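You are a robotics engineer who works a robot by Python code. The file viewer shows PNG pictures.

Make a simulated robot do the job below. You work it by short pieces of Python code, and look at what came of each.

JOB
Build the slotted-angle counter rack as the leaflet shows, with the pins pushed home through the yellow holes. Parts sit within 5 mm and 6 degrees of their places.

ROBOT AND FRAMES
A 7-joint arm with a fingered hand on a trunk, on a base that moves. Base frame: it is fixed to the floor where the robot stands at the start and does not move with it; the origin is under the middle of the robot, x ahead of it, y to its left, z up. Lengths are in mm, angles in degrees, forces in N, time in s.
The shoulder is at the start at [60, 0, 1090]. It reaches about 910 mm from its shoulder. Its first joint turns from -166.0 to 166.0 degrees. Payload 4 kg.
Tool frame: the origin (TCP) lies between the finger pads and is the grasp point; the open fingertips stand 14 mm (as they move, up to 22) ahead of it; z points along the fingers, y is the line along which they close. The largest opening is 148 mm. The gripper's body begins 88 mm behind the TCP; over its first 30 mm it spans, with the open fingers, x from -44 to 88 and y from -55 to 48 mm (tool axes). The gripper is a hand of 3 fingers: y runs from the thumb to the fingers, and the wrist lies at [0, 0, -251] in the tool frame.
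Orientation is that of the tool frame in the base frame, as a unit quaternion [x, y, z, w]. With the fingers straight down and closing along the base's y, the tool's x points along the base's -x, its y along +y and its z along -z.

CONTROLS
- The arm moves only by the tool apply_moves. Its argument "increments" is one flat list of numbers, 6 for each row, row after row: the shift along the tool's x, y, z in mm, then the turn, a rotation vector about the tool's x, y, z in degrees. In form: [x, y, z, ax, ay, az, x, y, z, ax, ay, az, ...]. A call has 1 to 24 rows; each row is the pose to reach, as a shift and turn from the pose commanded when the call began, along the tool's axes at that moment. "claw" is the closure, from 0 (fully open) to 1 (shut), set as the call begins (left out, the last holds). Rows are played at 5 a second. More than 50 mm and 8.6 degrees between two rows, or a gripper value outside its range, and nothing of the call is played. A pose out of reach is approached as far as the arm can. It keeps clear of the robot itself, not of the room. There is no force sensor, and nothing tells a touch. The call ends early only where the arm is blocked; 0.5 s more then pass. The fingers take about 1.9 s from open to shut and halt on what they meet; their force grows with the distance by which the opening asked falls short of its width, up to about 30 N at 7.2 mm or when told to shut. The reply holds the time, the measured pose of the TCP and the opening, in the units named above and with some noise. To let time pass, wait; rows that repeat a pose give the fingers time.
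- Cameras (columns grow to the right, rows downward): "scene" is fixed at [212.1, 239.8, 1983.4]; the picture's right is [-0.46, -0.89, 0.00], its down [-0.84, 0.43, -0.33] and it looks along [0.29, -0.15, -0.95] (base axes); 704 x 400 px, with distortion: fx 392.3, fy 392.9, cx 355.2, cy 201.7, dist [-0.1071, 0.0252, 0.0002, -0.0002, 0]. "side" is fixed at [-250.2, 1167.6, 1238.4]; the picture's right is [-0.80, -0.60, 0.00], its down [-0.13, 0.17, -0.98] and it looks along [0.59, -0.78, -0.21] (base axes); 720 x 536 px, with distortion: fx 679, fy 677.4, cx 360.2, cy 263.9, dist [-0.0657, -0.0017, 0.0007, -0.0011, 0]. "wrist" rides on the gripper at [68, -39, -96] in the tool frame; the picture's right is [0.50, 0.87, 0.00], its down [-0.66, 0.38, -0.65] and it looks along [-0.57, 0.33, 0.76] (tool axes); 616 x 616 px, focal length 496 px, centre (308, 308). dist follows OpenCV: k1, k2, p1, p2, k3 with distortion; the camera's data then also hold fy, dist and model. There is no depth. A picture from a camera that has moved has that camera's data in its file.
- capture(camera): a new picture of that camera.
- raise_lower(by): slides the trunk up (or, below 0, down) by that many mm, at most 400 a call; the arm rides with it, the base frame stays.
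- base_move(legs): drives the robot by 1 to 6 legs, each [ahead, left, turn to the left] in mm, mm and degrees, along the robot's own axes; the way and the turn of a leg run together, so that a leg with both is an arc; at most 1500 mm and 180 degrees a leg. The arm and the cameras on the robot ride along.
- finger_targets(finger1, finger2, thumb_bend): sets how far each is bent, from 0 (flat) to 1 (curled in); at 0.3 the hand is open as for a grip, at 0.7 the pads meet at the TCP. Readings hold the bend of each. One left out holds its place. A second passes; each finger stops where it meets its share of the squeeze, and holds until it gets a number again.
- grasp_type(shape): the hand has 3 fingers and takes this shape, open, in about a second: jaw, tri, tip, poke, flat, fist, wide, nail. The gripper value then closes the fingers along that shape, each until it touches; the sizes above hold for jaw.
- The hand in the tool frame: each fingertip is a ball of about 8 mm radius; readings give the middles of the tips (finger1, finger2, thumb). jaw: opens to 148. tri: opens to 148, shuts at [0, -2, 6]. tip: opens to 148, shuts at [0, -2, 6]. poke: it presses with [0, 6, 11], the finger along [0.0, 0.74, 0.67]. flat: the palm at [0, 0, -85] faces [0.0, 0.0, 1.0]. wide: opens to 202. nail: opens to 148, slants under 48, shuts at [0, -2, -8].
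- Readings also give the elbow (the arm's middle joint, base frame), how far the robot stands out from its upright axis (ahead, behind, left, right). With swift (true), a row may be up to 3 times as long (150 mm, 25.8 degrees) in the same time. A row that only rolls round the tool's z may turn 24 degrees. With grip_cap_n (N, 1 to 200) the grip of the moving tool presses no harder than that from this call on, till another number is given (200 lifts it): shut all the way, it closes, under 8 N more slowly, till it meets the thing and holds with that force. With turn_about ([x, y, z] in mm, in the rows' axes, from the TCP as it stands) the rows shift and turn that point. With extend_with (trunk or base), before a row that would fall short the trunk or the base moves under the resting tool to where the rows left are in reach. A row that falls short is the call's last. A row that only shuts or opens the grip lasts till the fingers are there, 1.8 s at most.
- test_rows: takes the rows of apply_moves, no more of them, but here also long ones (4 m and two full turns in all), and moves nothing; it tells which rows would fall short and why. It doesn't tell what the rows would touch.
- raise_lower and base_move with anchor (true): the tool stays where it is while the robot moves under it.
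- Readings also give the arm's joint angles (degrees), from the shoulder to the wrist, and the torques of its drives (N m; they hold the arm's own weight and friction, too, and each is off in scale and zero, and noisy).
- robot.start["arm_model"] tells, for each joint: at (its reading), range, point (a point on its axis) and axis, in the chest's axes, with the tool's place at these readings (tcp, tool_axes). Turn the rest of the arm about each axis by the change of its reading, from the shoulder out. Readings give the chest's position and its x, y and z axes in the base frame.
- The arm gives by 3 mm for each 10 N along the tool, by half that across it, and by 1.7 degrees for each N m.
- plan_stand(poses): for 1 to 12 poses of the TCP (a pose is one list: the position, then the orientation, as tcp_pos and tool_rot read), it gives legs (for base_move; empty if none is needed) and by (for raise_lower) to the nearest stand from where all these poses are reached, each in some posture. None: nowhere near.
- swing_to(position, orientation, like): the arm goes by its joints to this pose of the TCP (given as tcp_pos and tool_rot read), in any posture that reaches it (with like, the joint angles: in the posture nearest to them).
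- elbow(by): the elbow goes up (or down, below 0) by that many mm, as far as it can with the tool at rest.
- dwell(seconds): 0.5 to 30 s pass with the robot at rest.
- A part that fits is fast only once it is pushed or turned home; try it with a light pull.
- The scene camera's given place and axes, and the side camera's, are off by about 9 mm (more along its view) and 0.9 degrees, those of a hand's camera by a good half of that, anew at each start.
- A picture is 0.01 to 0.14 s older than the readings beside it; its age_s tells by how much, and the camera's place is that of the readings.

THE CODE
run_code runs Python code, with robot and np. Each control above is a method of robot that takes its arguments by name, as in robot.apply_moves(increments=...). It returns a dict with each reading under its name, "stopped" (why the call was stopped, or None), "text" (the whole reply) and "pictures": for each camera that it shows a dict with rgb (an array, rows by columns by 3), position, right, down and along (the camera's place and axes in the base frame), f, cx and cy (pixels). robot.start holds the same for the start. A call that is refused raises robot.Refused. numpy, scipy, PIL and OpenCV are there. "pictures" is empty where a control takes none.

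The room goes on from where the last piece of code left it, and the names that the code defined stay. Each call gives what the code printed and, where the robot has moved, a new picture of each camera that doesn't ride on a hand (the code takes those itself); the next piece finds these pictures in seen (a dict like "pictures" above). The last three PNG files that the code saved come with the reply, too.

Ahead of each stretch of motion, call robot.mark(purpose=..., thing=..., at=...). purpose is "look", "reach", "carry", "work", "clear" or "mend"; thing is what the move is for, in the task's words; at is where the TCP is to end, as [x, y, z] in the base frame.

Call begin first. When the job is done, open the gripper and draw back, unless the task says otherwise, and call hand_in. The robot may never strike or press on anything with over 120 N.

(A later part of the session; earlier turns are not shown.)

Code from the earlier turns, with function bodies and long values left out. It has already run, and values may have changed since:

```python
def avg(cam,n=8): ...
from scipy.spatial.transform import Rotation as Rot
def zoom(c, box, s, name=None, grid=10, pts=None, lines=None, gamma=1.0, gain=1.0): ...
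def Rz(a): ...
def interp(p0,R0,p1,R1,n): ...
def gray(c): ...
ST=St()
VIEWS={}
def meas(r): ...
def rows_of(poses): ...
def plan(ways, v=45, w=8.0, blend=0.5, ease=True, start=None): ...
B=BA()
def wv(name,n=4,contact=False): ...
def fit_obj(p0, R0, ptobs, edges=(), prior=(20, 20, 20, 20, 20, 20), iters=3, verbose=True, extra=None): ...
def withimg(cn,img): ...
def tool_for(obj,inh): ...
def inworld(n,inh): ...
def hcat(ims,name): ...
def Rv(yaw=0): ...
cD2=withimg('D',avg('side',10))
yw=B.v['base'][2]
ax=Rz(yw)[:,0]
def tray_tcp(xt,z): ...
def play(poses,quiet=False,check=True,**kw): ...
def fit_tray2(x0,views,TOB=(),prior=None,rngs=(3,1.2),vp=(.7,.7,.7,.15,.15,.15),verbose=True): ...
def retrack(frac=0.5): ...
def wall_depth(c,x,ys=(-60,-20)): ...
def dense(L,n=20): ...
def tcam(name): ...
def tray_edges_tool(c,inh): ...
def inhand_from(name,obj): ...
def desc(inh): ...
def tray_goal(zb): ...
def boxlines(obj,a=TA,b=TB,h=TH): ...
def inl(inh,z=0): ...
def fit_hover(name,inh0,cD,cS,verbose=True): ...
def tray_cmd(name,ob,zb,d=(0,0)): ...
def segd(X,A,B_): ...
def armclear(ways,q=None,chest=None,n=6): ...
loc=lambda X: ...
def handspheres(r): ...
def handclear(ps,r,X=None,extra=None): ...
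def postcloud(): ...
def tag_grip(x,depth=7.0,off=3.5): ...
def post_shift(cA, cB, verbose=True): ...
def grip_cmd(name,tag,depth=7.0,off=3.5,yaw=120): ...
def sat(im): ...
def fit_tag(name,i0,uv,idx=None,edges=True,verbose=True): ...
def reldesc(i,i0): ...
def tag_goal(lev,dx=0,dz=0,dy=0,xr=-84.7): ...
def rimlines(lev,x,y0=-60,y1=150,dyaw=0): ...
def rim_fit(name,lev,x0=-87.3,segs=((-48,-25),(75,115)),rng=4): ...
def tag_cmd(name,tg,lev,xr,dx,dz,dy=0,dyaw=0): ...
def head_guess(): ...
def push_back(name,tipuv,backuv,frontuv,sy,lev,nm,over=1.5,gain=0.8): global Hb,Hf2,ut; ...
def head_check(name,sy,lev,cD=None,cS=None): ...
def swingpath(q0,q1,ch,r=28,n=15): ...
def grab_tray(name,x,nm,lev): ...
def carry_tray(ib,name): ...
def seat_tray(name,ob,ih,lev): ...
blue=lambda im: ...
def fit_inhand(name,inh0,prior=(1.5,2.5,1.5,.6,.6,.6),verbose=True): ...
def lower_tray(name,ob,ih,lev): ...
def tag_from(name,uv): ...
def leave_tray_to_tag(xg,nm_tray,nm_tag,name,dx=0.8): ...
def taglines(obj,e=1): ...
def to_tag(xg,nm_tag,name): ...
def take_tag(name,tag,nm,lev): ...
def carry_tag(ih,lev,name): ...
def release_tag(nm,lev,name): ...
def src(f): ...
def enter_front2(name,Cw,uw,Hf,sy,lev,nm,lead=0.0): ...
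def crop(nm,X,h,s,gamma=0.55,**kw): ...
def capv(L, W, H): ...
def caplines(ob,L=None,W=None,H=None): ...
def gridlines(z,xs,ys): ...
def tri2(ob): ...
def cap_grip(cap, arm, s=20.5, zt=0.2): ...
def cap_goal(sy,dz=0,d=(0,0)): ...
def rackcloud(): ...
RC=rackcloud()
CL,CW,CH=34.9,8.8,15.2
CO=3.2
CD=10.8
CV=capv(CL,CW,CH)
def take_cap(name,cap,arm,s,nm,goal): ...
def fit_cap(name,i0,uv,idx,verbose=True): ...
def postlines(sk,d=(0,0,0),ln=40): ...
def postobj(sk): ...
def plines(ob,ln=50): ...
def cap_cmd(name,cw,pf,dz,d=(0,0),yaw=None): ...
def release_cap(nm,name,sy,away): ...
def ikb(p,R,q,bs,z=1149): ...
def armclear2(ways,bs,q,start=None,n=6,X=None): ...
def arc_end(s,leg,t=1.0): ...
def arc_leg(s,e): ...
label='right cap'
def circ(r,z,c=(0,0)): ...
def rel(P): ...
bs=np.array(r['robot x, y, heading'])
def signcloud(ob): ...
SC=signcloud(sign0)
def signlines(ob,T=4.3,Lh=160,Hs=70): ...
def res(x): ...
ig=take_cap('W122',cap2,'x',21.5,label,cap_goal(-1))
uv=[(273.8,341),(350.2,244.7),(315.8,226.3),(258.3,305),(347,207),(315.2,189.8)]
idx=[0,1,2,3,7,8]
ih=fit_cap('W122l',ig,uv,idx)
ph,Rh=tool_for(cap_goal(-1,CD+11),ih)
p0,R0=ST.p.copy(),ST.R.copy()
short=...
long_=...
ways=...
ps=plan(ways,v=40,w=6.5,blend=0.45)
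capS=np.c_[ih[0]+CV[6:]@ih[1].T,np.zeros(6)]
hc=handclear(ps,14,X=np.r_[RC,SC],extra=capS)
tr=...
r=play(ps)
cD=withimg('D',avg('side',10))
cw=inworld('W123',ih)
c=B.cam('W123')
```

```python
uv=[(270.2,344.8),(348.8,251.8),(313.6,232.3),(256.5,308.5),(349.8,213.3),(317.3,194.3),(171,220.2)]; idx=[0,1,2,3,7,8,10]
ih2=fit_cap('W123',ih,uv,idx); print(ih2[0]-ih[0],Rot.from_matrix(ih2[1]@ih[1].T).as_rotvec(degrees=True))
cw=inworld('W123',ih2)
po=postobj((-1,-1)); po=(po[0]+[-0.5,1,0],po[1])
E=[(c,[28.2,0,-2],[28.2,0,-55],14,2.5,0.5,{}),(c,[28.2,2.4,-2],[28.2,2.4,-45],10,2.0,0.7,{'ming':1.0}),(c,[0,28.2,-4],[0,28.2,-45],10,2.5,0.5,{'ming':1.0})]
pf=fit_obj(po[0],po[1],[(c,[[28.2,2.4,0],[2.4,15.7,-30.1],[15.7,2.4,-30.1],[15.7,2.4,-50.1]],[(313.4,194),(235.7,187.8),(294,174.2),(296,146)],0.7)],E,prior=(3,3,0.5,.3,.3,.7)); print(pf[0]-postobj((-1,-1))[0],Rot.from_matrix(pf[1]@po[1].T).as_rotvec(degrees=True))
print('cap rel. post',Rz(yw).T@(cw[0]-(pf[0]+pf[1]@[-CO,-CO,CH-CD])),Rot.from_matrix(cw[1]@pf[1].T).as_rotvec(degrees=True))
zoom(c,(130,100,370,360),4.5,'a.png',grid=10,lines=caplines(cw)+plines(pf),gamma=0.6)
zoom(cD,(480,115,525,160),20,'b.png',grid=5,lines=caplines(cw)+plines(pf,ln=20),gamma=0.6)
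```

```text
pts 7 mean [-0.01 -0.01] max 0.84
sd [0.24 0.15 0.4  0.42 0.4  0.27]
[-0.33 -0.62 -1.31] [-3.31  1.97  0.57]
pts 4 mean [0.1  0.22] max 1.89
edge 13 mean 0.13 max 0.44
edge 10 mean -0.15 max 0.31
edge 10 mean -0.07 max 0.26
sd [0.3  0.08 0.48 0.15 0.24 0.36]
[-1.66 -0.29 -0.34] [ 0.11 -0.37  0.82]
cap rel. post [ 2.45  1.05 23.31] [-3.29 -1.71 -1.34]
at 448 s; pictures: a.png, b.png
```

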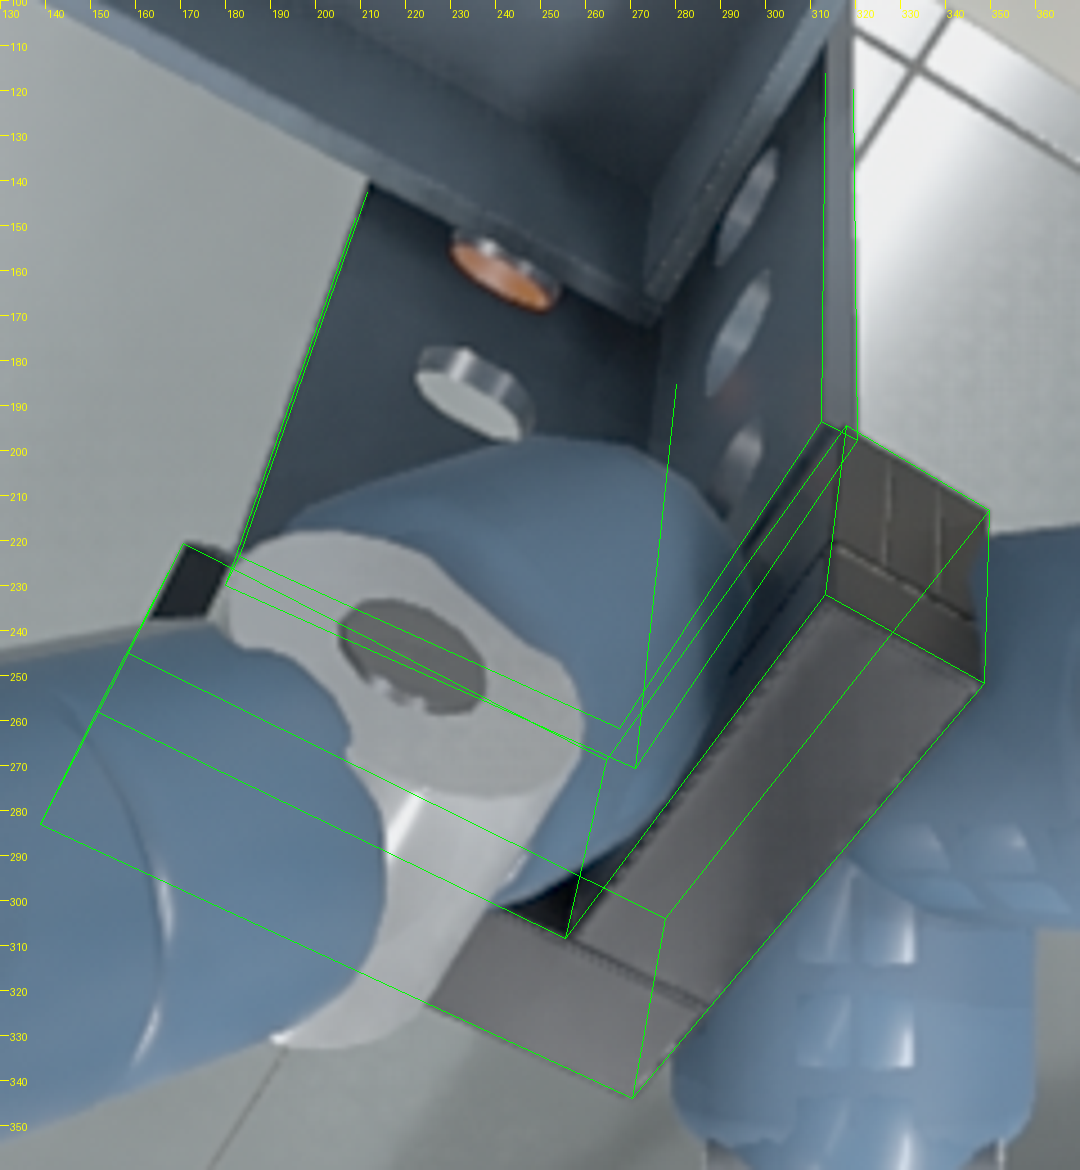

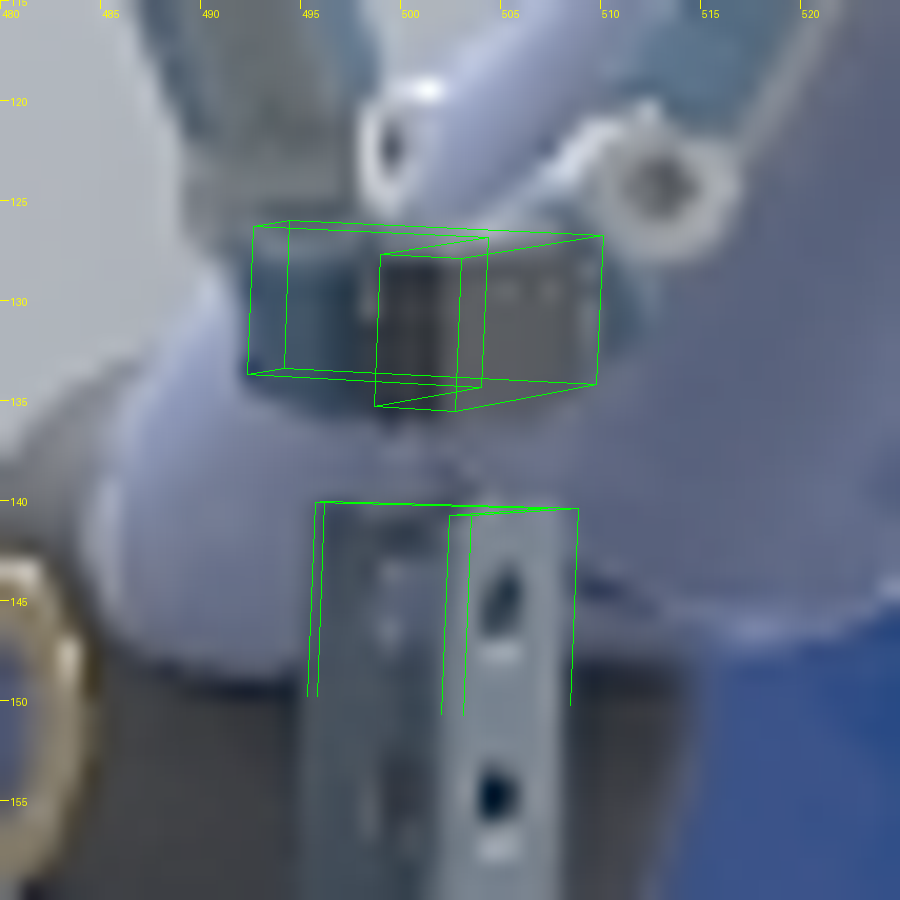

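```python
pfc=(pf[0],Rz(yw+0.3))
ps=[cap_cmd('W123',cw,pfc,dz,(0,0)) for dz in(20,17,15)]
ps=[interp(ST.p,ST.R,*ps[0],2)[0]]+ps
tr=robot.test_rows(increments=rows_of(ps+[cap_cmd('W123',cw,pfc,dz) for dz in(8,0,-4)]))['text']; print(tr)
r=play(ps); print(r['fingertips'])
wv('W124',n=6); c=B.cam('W124'); cD=withimg('D',avg('side',10))
cw=inworld('W124',ih2)
zoom(c,(150,120,370,360),5,'a.png',grid=10,lines=caplines(cw)+plines(pf),gamma=0.6)
zoom(cD,(480,115,525,160),20,'b.png',grid=5,lines=caplines(cw)+plines(pf,ln=20),gamma=0.6)
```

```text
every row is in reach
fingertips at the last pose, as now bent (base frame): [[367.0, -133.0, 1187.0], [358.0, -133.0, 1187.0], [362.0, -115.0, 1186.0]]
t=449.7 stop=None tcp=[ 363.9 -127.  1208.7] err=[ 2.6   0.19 -1.85] rot_err=[0.03 0.19 0.02] w=10.7 q=[-65.  55. -96.  67.  63. 105. 170.]
[[5.1, 4.9, 3.0], [-4.9, 4.5, 3.9], [0.0, -13.1, 4.5]]
settled after 3 captures 3.2
at 450 s; pictures: scene, side, a.png, b.png
```

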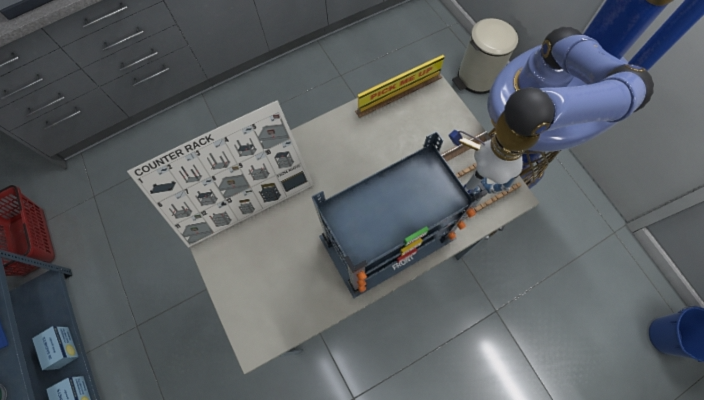

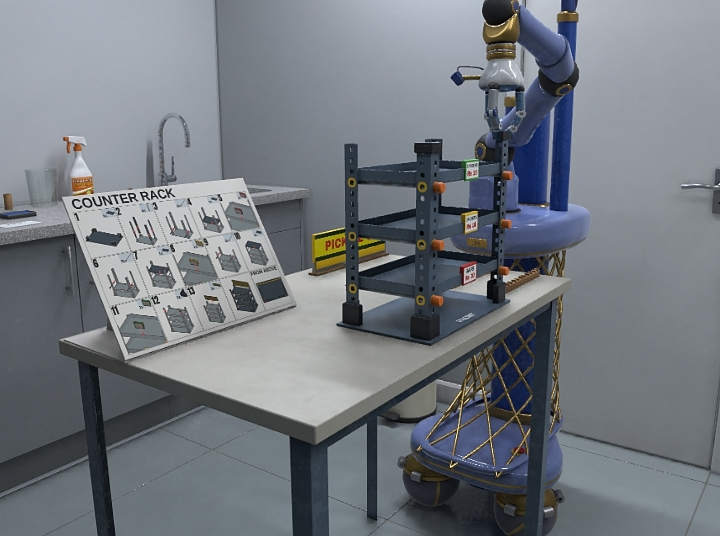

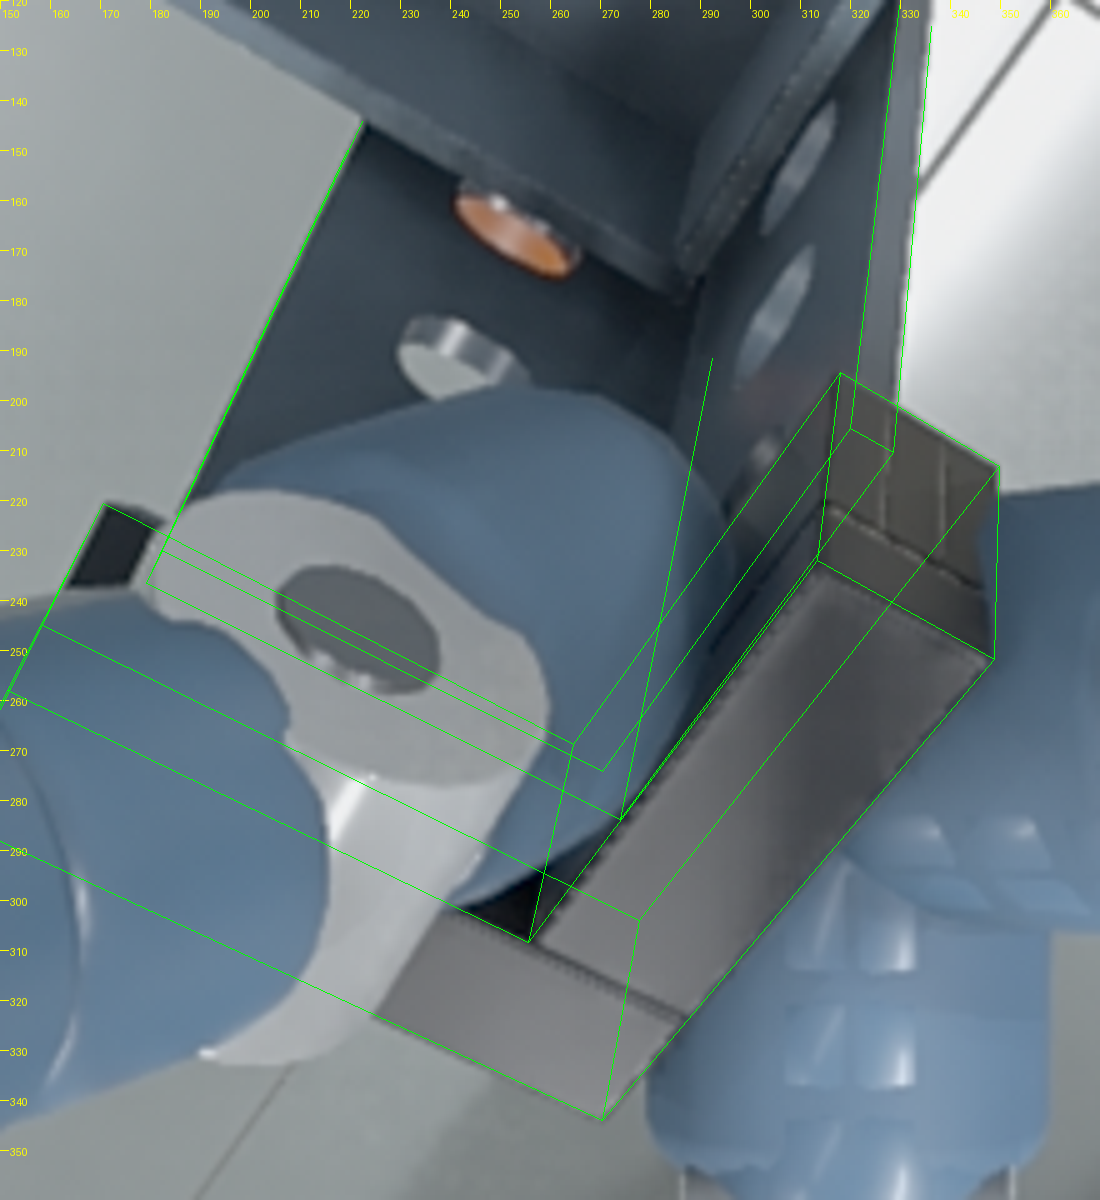

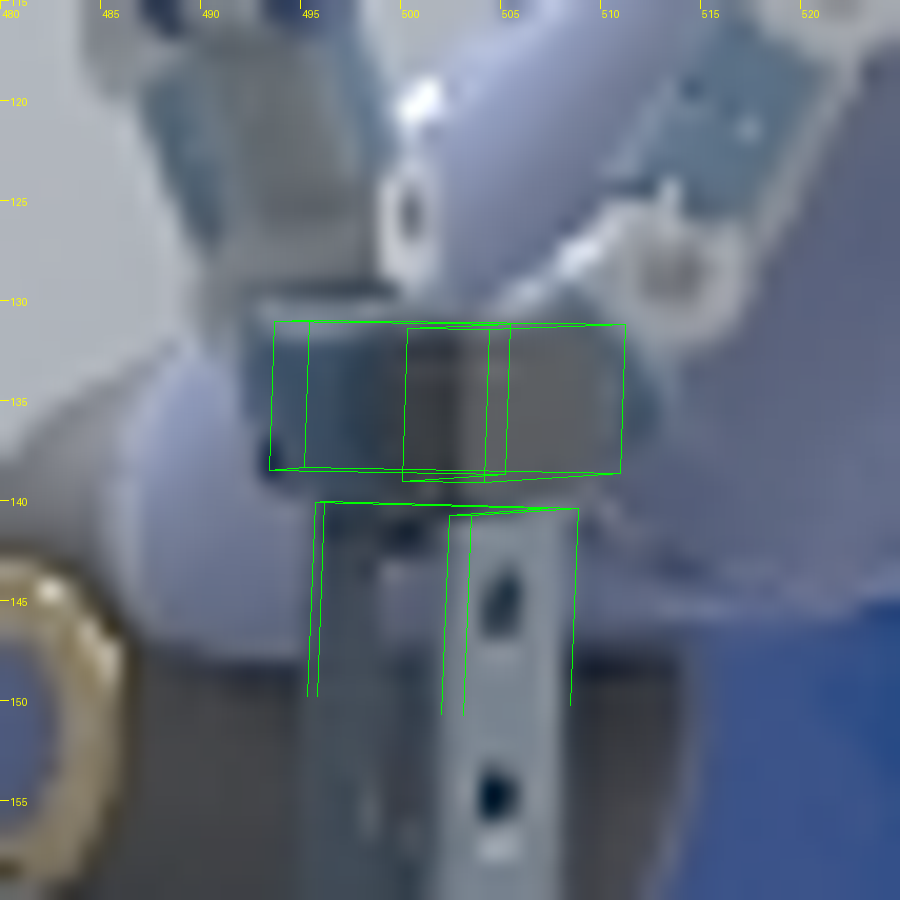

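```python
print('cap rel. post',Rz(yw).T@(cw[0]-(pf[0]+pf[1]@[-CO,-CO,CH-CD])))
robot.mark(purpose='work',thing='press the right cap home',at=list(np.round(ST.p-[0,0,17])))
ps=[cap_cmd('W124',cw,pfc,dz,(0,0)) for dz in(12,10,8,6)]
r=play(ps); print(r['fingertips'])
wv('W125',n=4); c=B.cam('W125')
g0=gray(B.cam('W124'))[185:350,250:355]; g1=gray(c)[185:350,250:355]
lag=(meas(r)[0]-ST.p)[2]-(VIEWS['W124']['rd'][0]-VIEWS['W124']['cmd'][0])[2]; print('lag',lag)
cw2=inworld('W125',ih2)
zoom(c,(150,120,370,360),5,'a.png',grid=10,lines=caplines(cw2)+plines(pf),gamma=0.6)
```

```text
cap rel. post [ 0.21 -0.08 14.33]
t=450.8 stop=None tcp=[ 364.3 -127.4 1200.3] err=[ 3.22 -0.31 -1.96] rot_err=[0.02 0.22 0.05] w=10.7 q=[-66.  56. -96.  68.  63. 104. 169.]
[[3.0, 4.9, 2.8], [-4.9, 4.5, 3.9], [0.0, -13.1, 4.5]]
settled after 5 captures 1.8
lag -0.10374063495555674
at 451 s; pictures: scene, side, a.png
```

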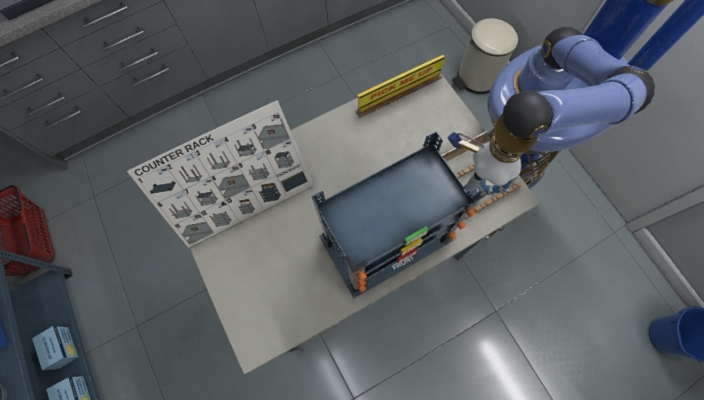

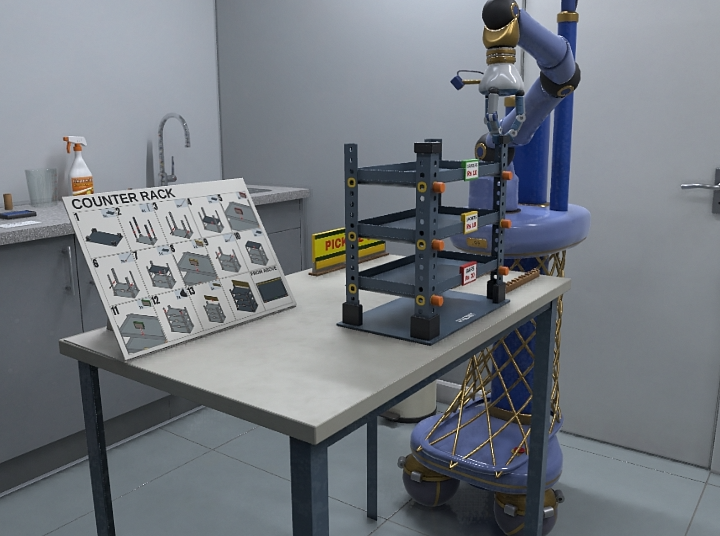

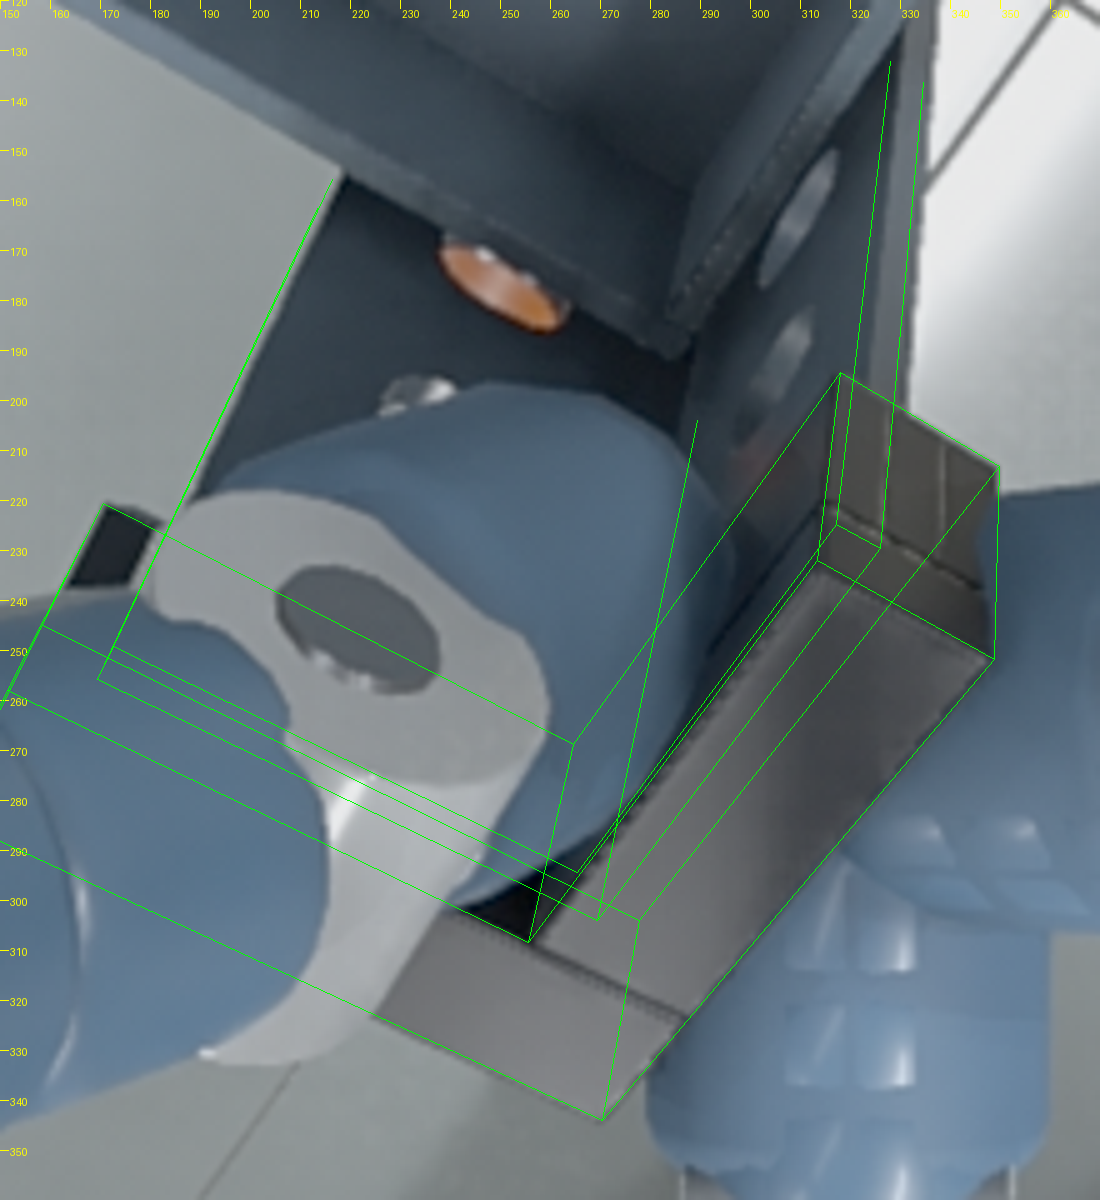

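```python
ps=[cap_cmd('W124',cw,pfc,dz,(0,0.3)) for dz in(3.5,1,-1,-2.5,-3.3)]
r=play(ps); print(r['fingertips'])
wv('W126',n=4,contact=True); c=B.cam('W126'); cD=withimg('D',avg('side',8))
lag=(meas(r)[0]-ST.p)[2]-(VIEWS['W124']['rd'][0]-VIEWS['W124']['cmd'][0])[2]; print('lag',lag)
cw2=inworld('W126',ih2)
zoom(c,(150,120,370,360),5,'a.png',grid=10,lines=caplines(cw2),gamma=0.6)
zoom(cD,(480,120,525,165),20,'b.png',grid=5,lines=caplines(cap_goal(-1)),gamma=0.6)
```

```text
t=452.0 stop=None tcp=[ 364.1 -128.9 1195.2] err=[ 3.03 -2.11  2.24] rot_err=[ 0.25  0.12 -0.07] w=10.8 q=[-67.  56. -96.  70.  63. 103. 169.]
[[3.0, 4.9, 2.8], [-4.9, 4.5, 3.9], [0.0, -13.1, 4.5]]
lag 4.096259365044716
at 452 s; pictures: scene, side, a.png, b.png
```

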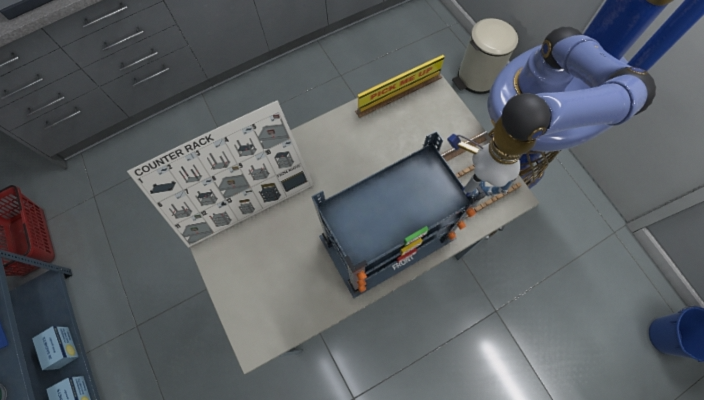

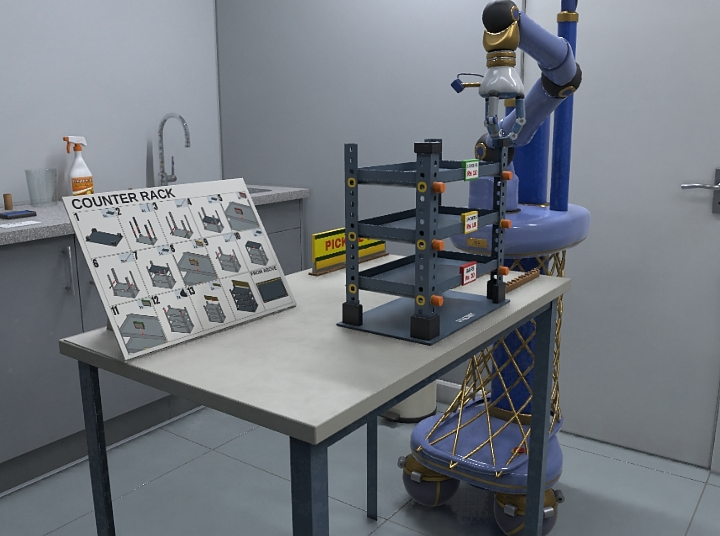

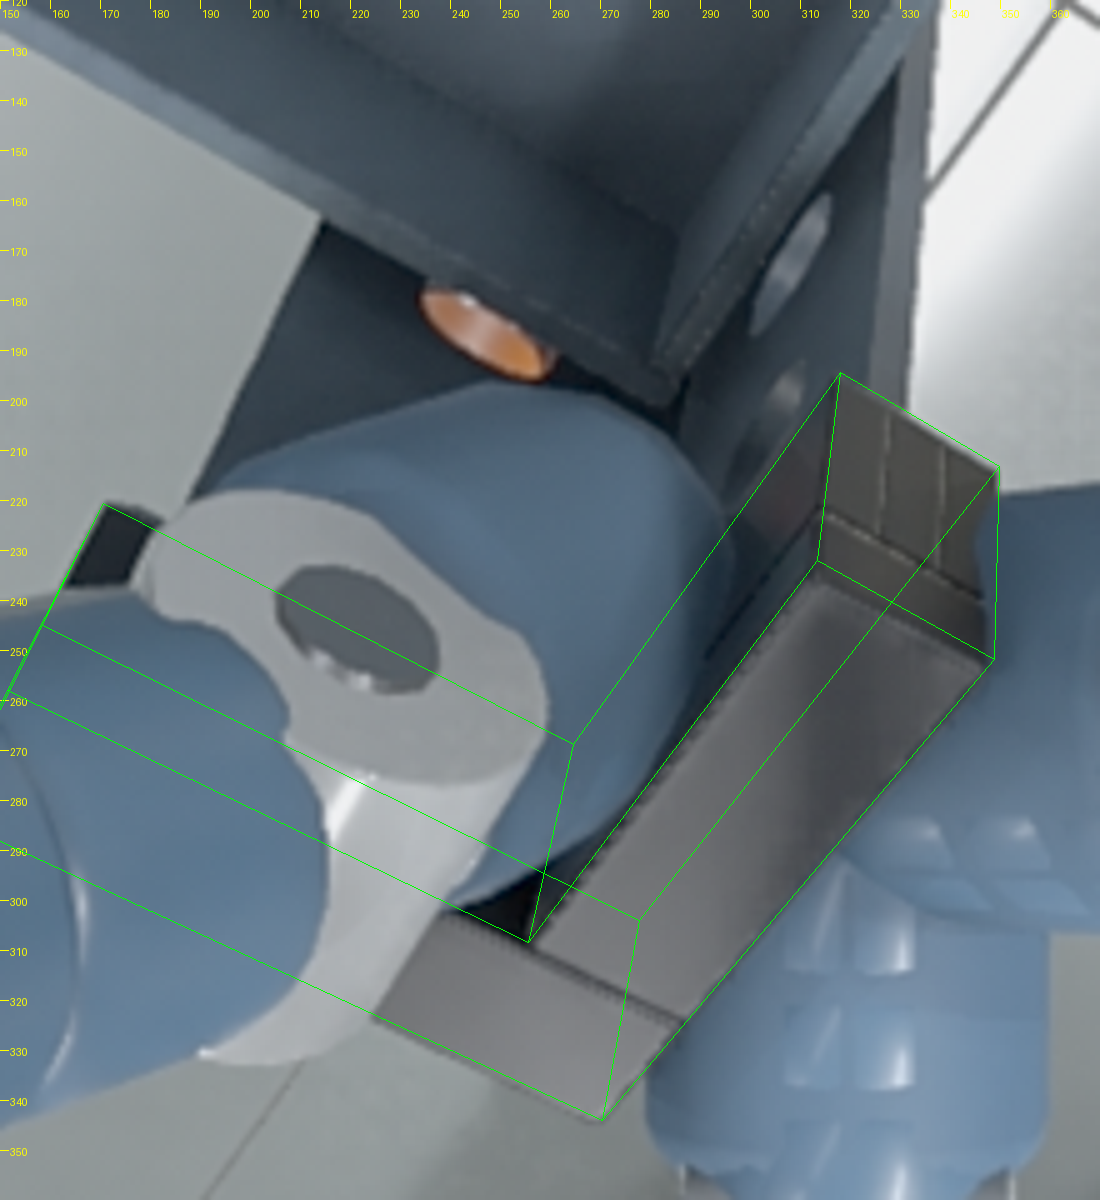

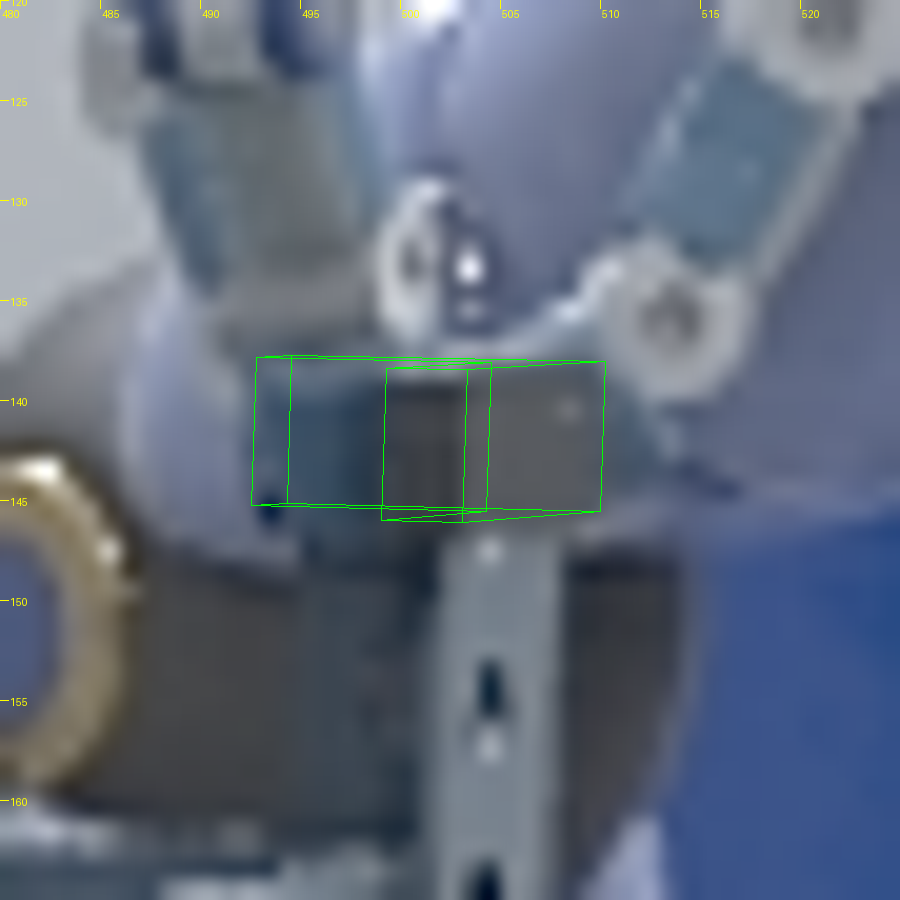

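```python
def release_cap2(nm,name,sy,away,top=48):
    p0=ST.p.copy(); R0=ST.R.copy(); a=np.array(away,float)
    robot.mark(purpose='clear',thing=nm,at=list(np.round(p0+[0,0,top])))
    r=play([(p0+[0,0,2],R0),(p0+[0,0,3.3],R0),(p0+a*0.4+[0,0,3.5],R0),(p0+a+[0,0,6],R0),(p0+a+[0,0,15],R0),(p0+a+[0,0,33],R0),(p0+a+[4,-2,top],R0)],claw=0.79); print(r['fingertips'])
    wv(name,n=5); g=cap_goal(sy)
    zoom(B.cam(name),(150,60,400,330),4.2,'a.png',grid=10,lines=caplines(g)[:2],gamma=0.6)
    cD=withimg('D',avg('side',8)); post_shift(cD2,cD); return cD
cD=release_cap2(label,'W127',-1,ax*2)
zoom(cD,(400,120,525,190),12,'b.png',grid=5,gamma=0.6)
```

```text
t=453.9 stop=None tcp=[ 370.  -129.5 1239.5] err=[ 2.93 -0.77 -1.46] rot_err=[ 0.14  0.   -0.07] w=43.1 q=[-63.  52. -95.  61.  62. 108. 172.]
[[24.9, 15.2, 5.1], [-24.7, 15.1, 6.5], [0.1, -28.5, 5.7]]
settled after 3 captures 1.8
(-1, -1) [[0.3, -1.8], [0.1, -2.2], []]
(-1, 1) [[0.2], [0.0], []]
(1, -1) [[], [1.4, -1.1], [-1.4, -1.3]]
(1, 1) [[-0.2, 1.5], [-0.1, 0.2], [-0.0, 0.0]]
at 454 s; pictures: scene, side, a.png, b.png
```

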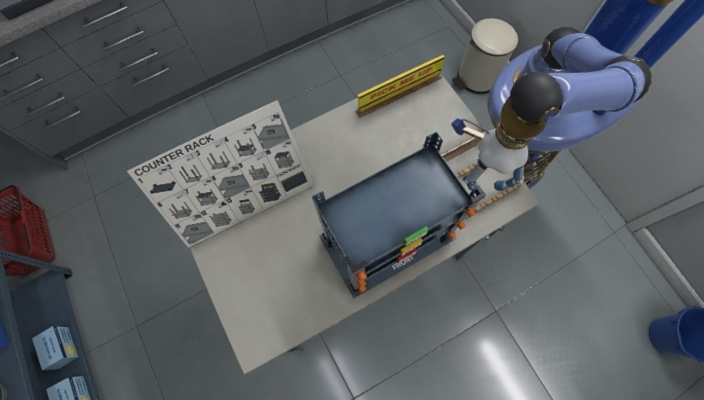

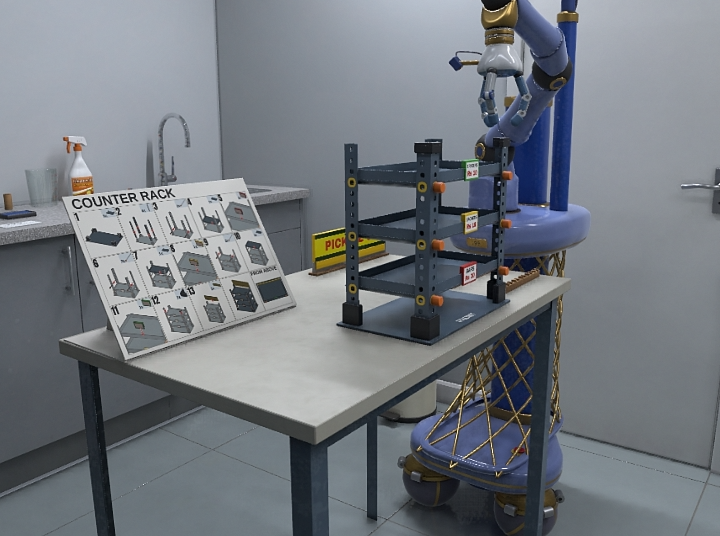

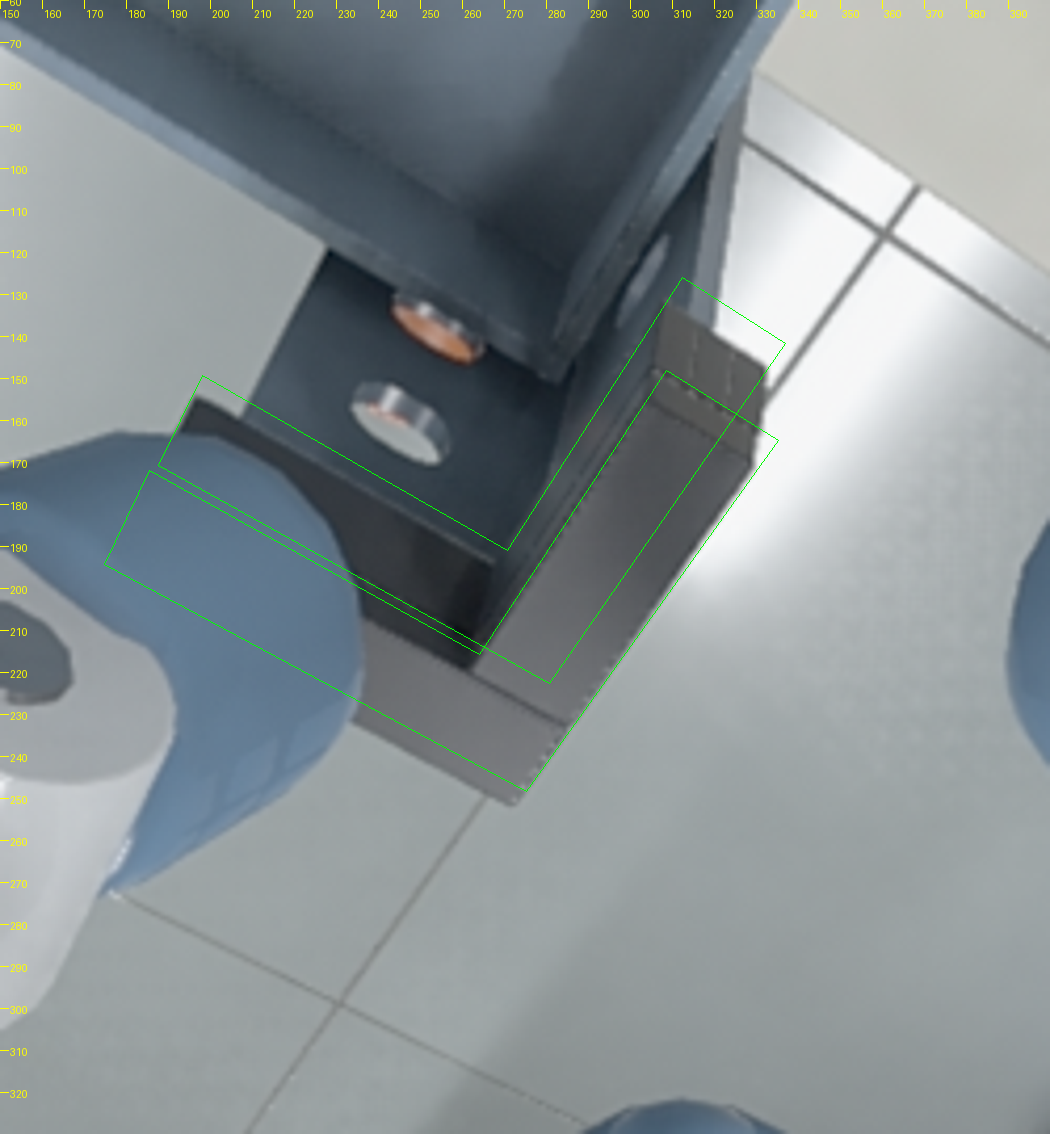

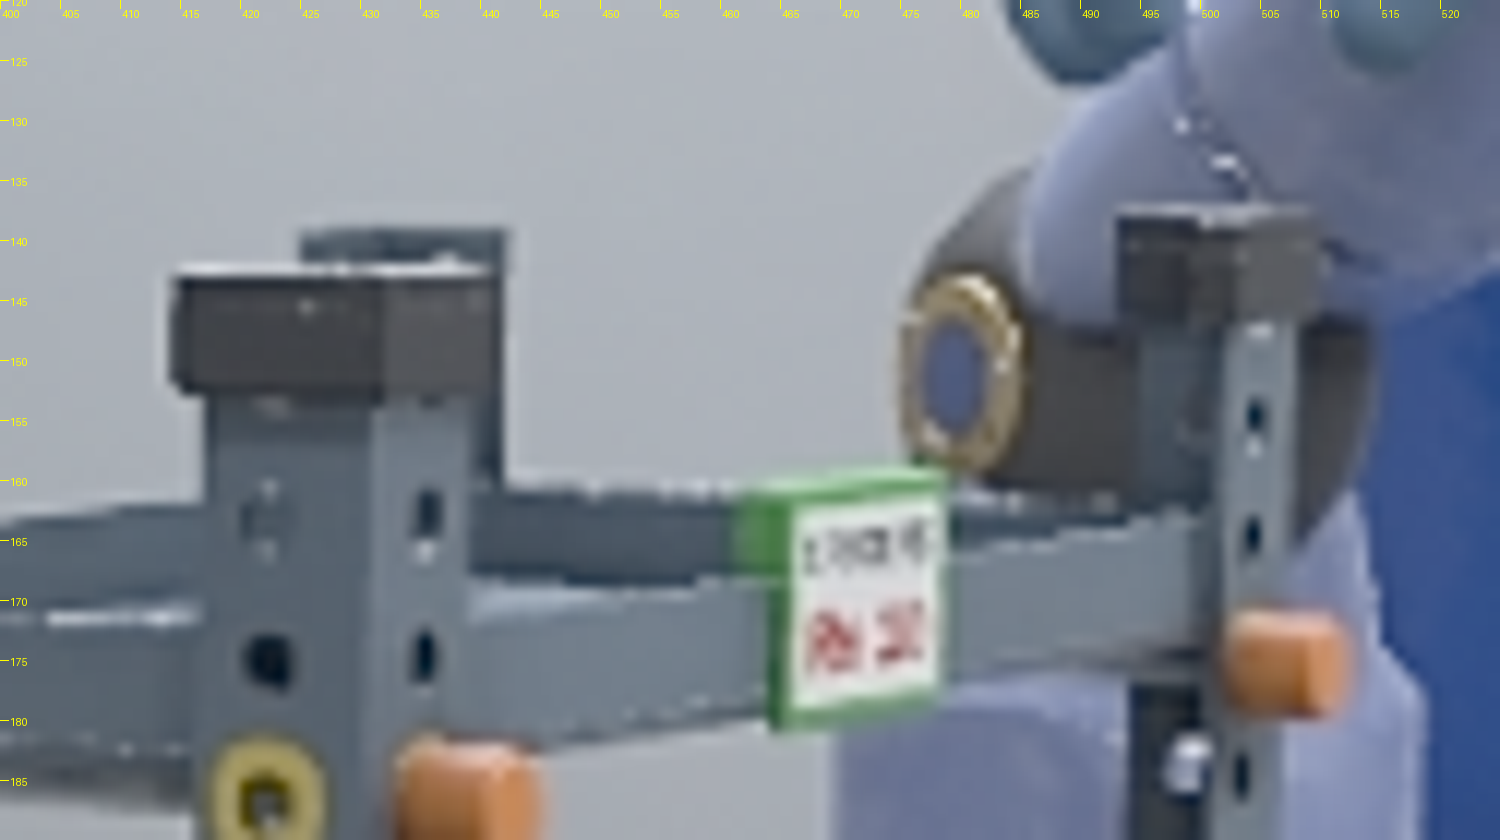

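```python
hcat([zoom(B.cam('W122'),(168,310,225,385),11,None,grid=5,gamma=0.75),zoom(B.cam('W122l'),(168,325,225,400),11,None,grid=5,gamma=0.75),zoom(B.cam('W121'),(175,295,230,345),11,None,grid=5,gamma=0.8)],'a.png')
hcat([zoom(B.cam('W122l'),(0,300,330,616),2.8,None,grid=20,gamma=0.8),zoom(B.cam('W121'),(0,280,260,616),2.8,None,grid=20,gamma=0.8)],'b.png')
hcat([zoom(B.cam('W108'),(330,480,440,616),7,None,grid=10,gamma=0.8),zoom(B.cam('W108l'),(330,520,440,616),7,None,grid=10,gamma=0.8)],'c.png')
```

```text
at 454 s; pictures: a.png, b.png, c.png
```

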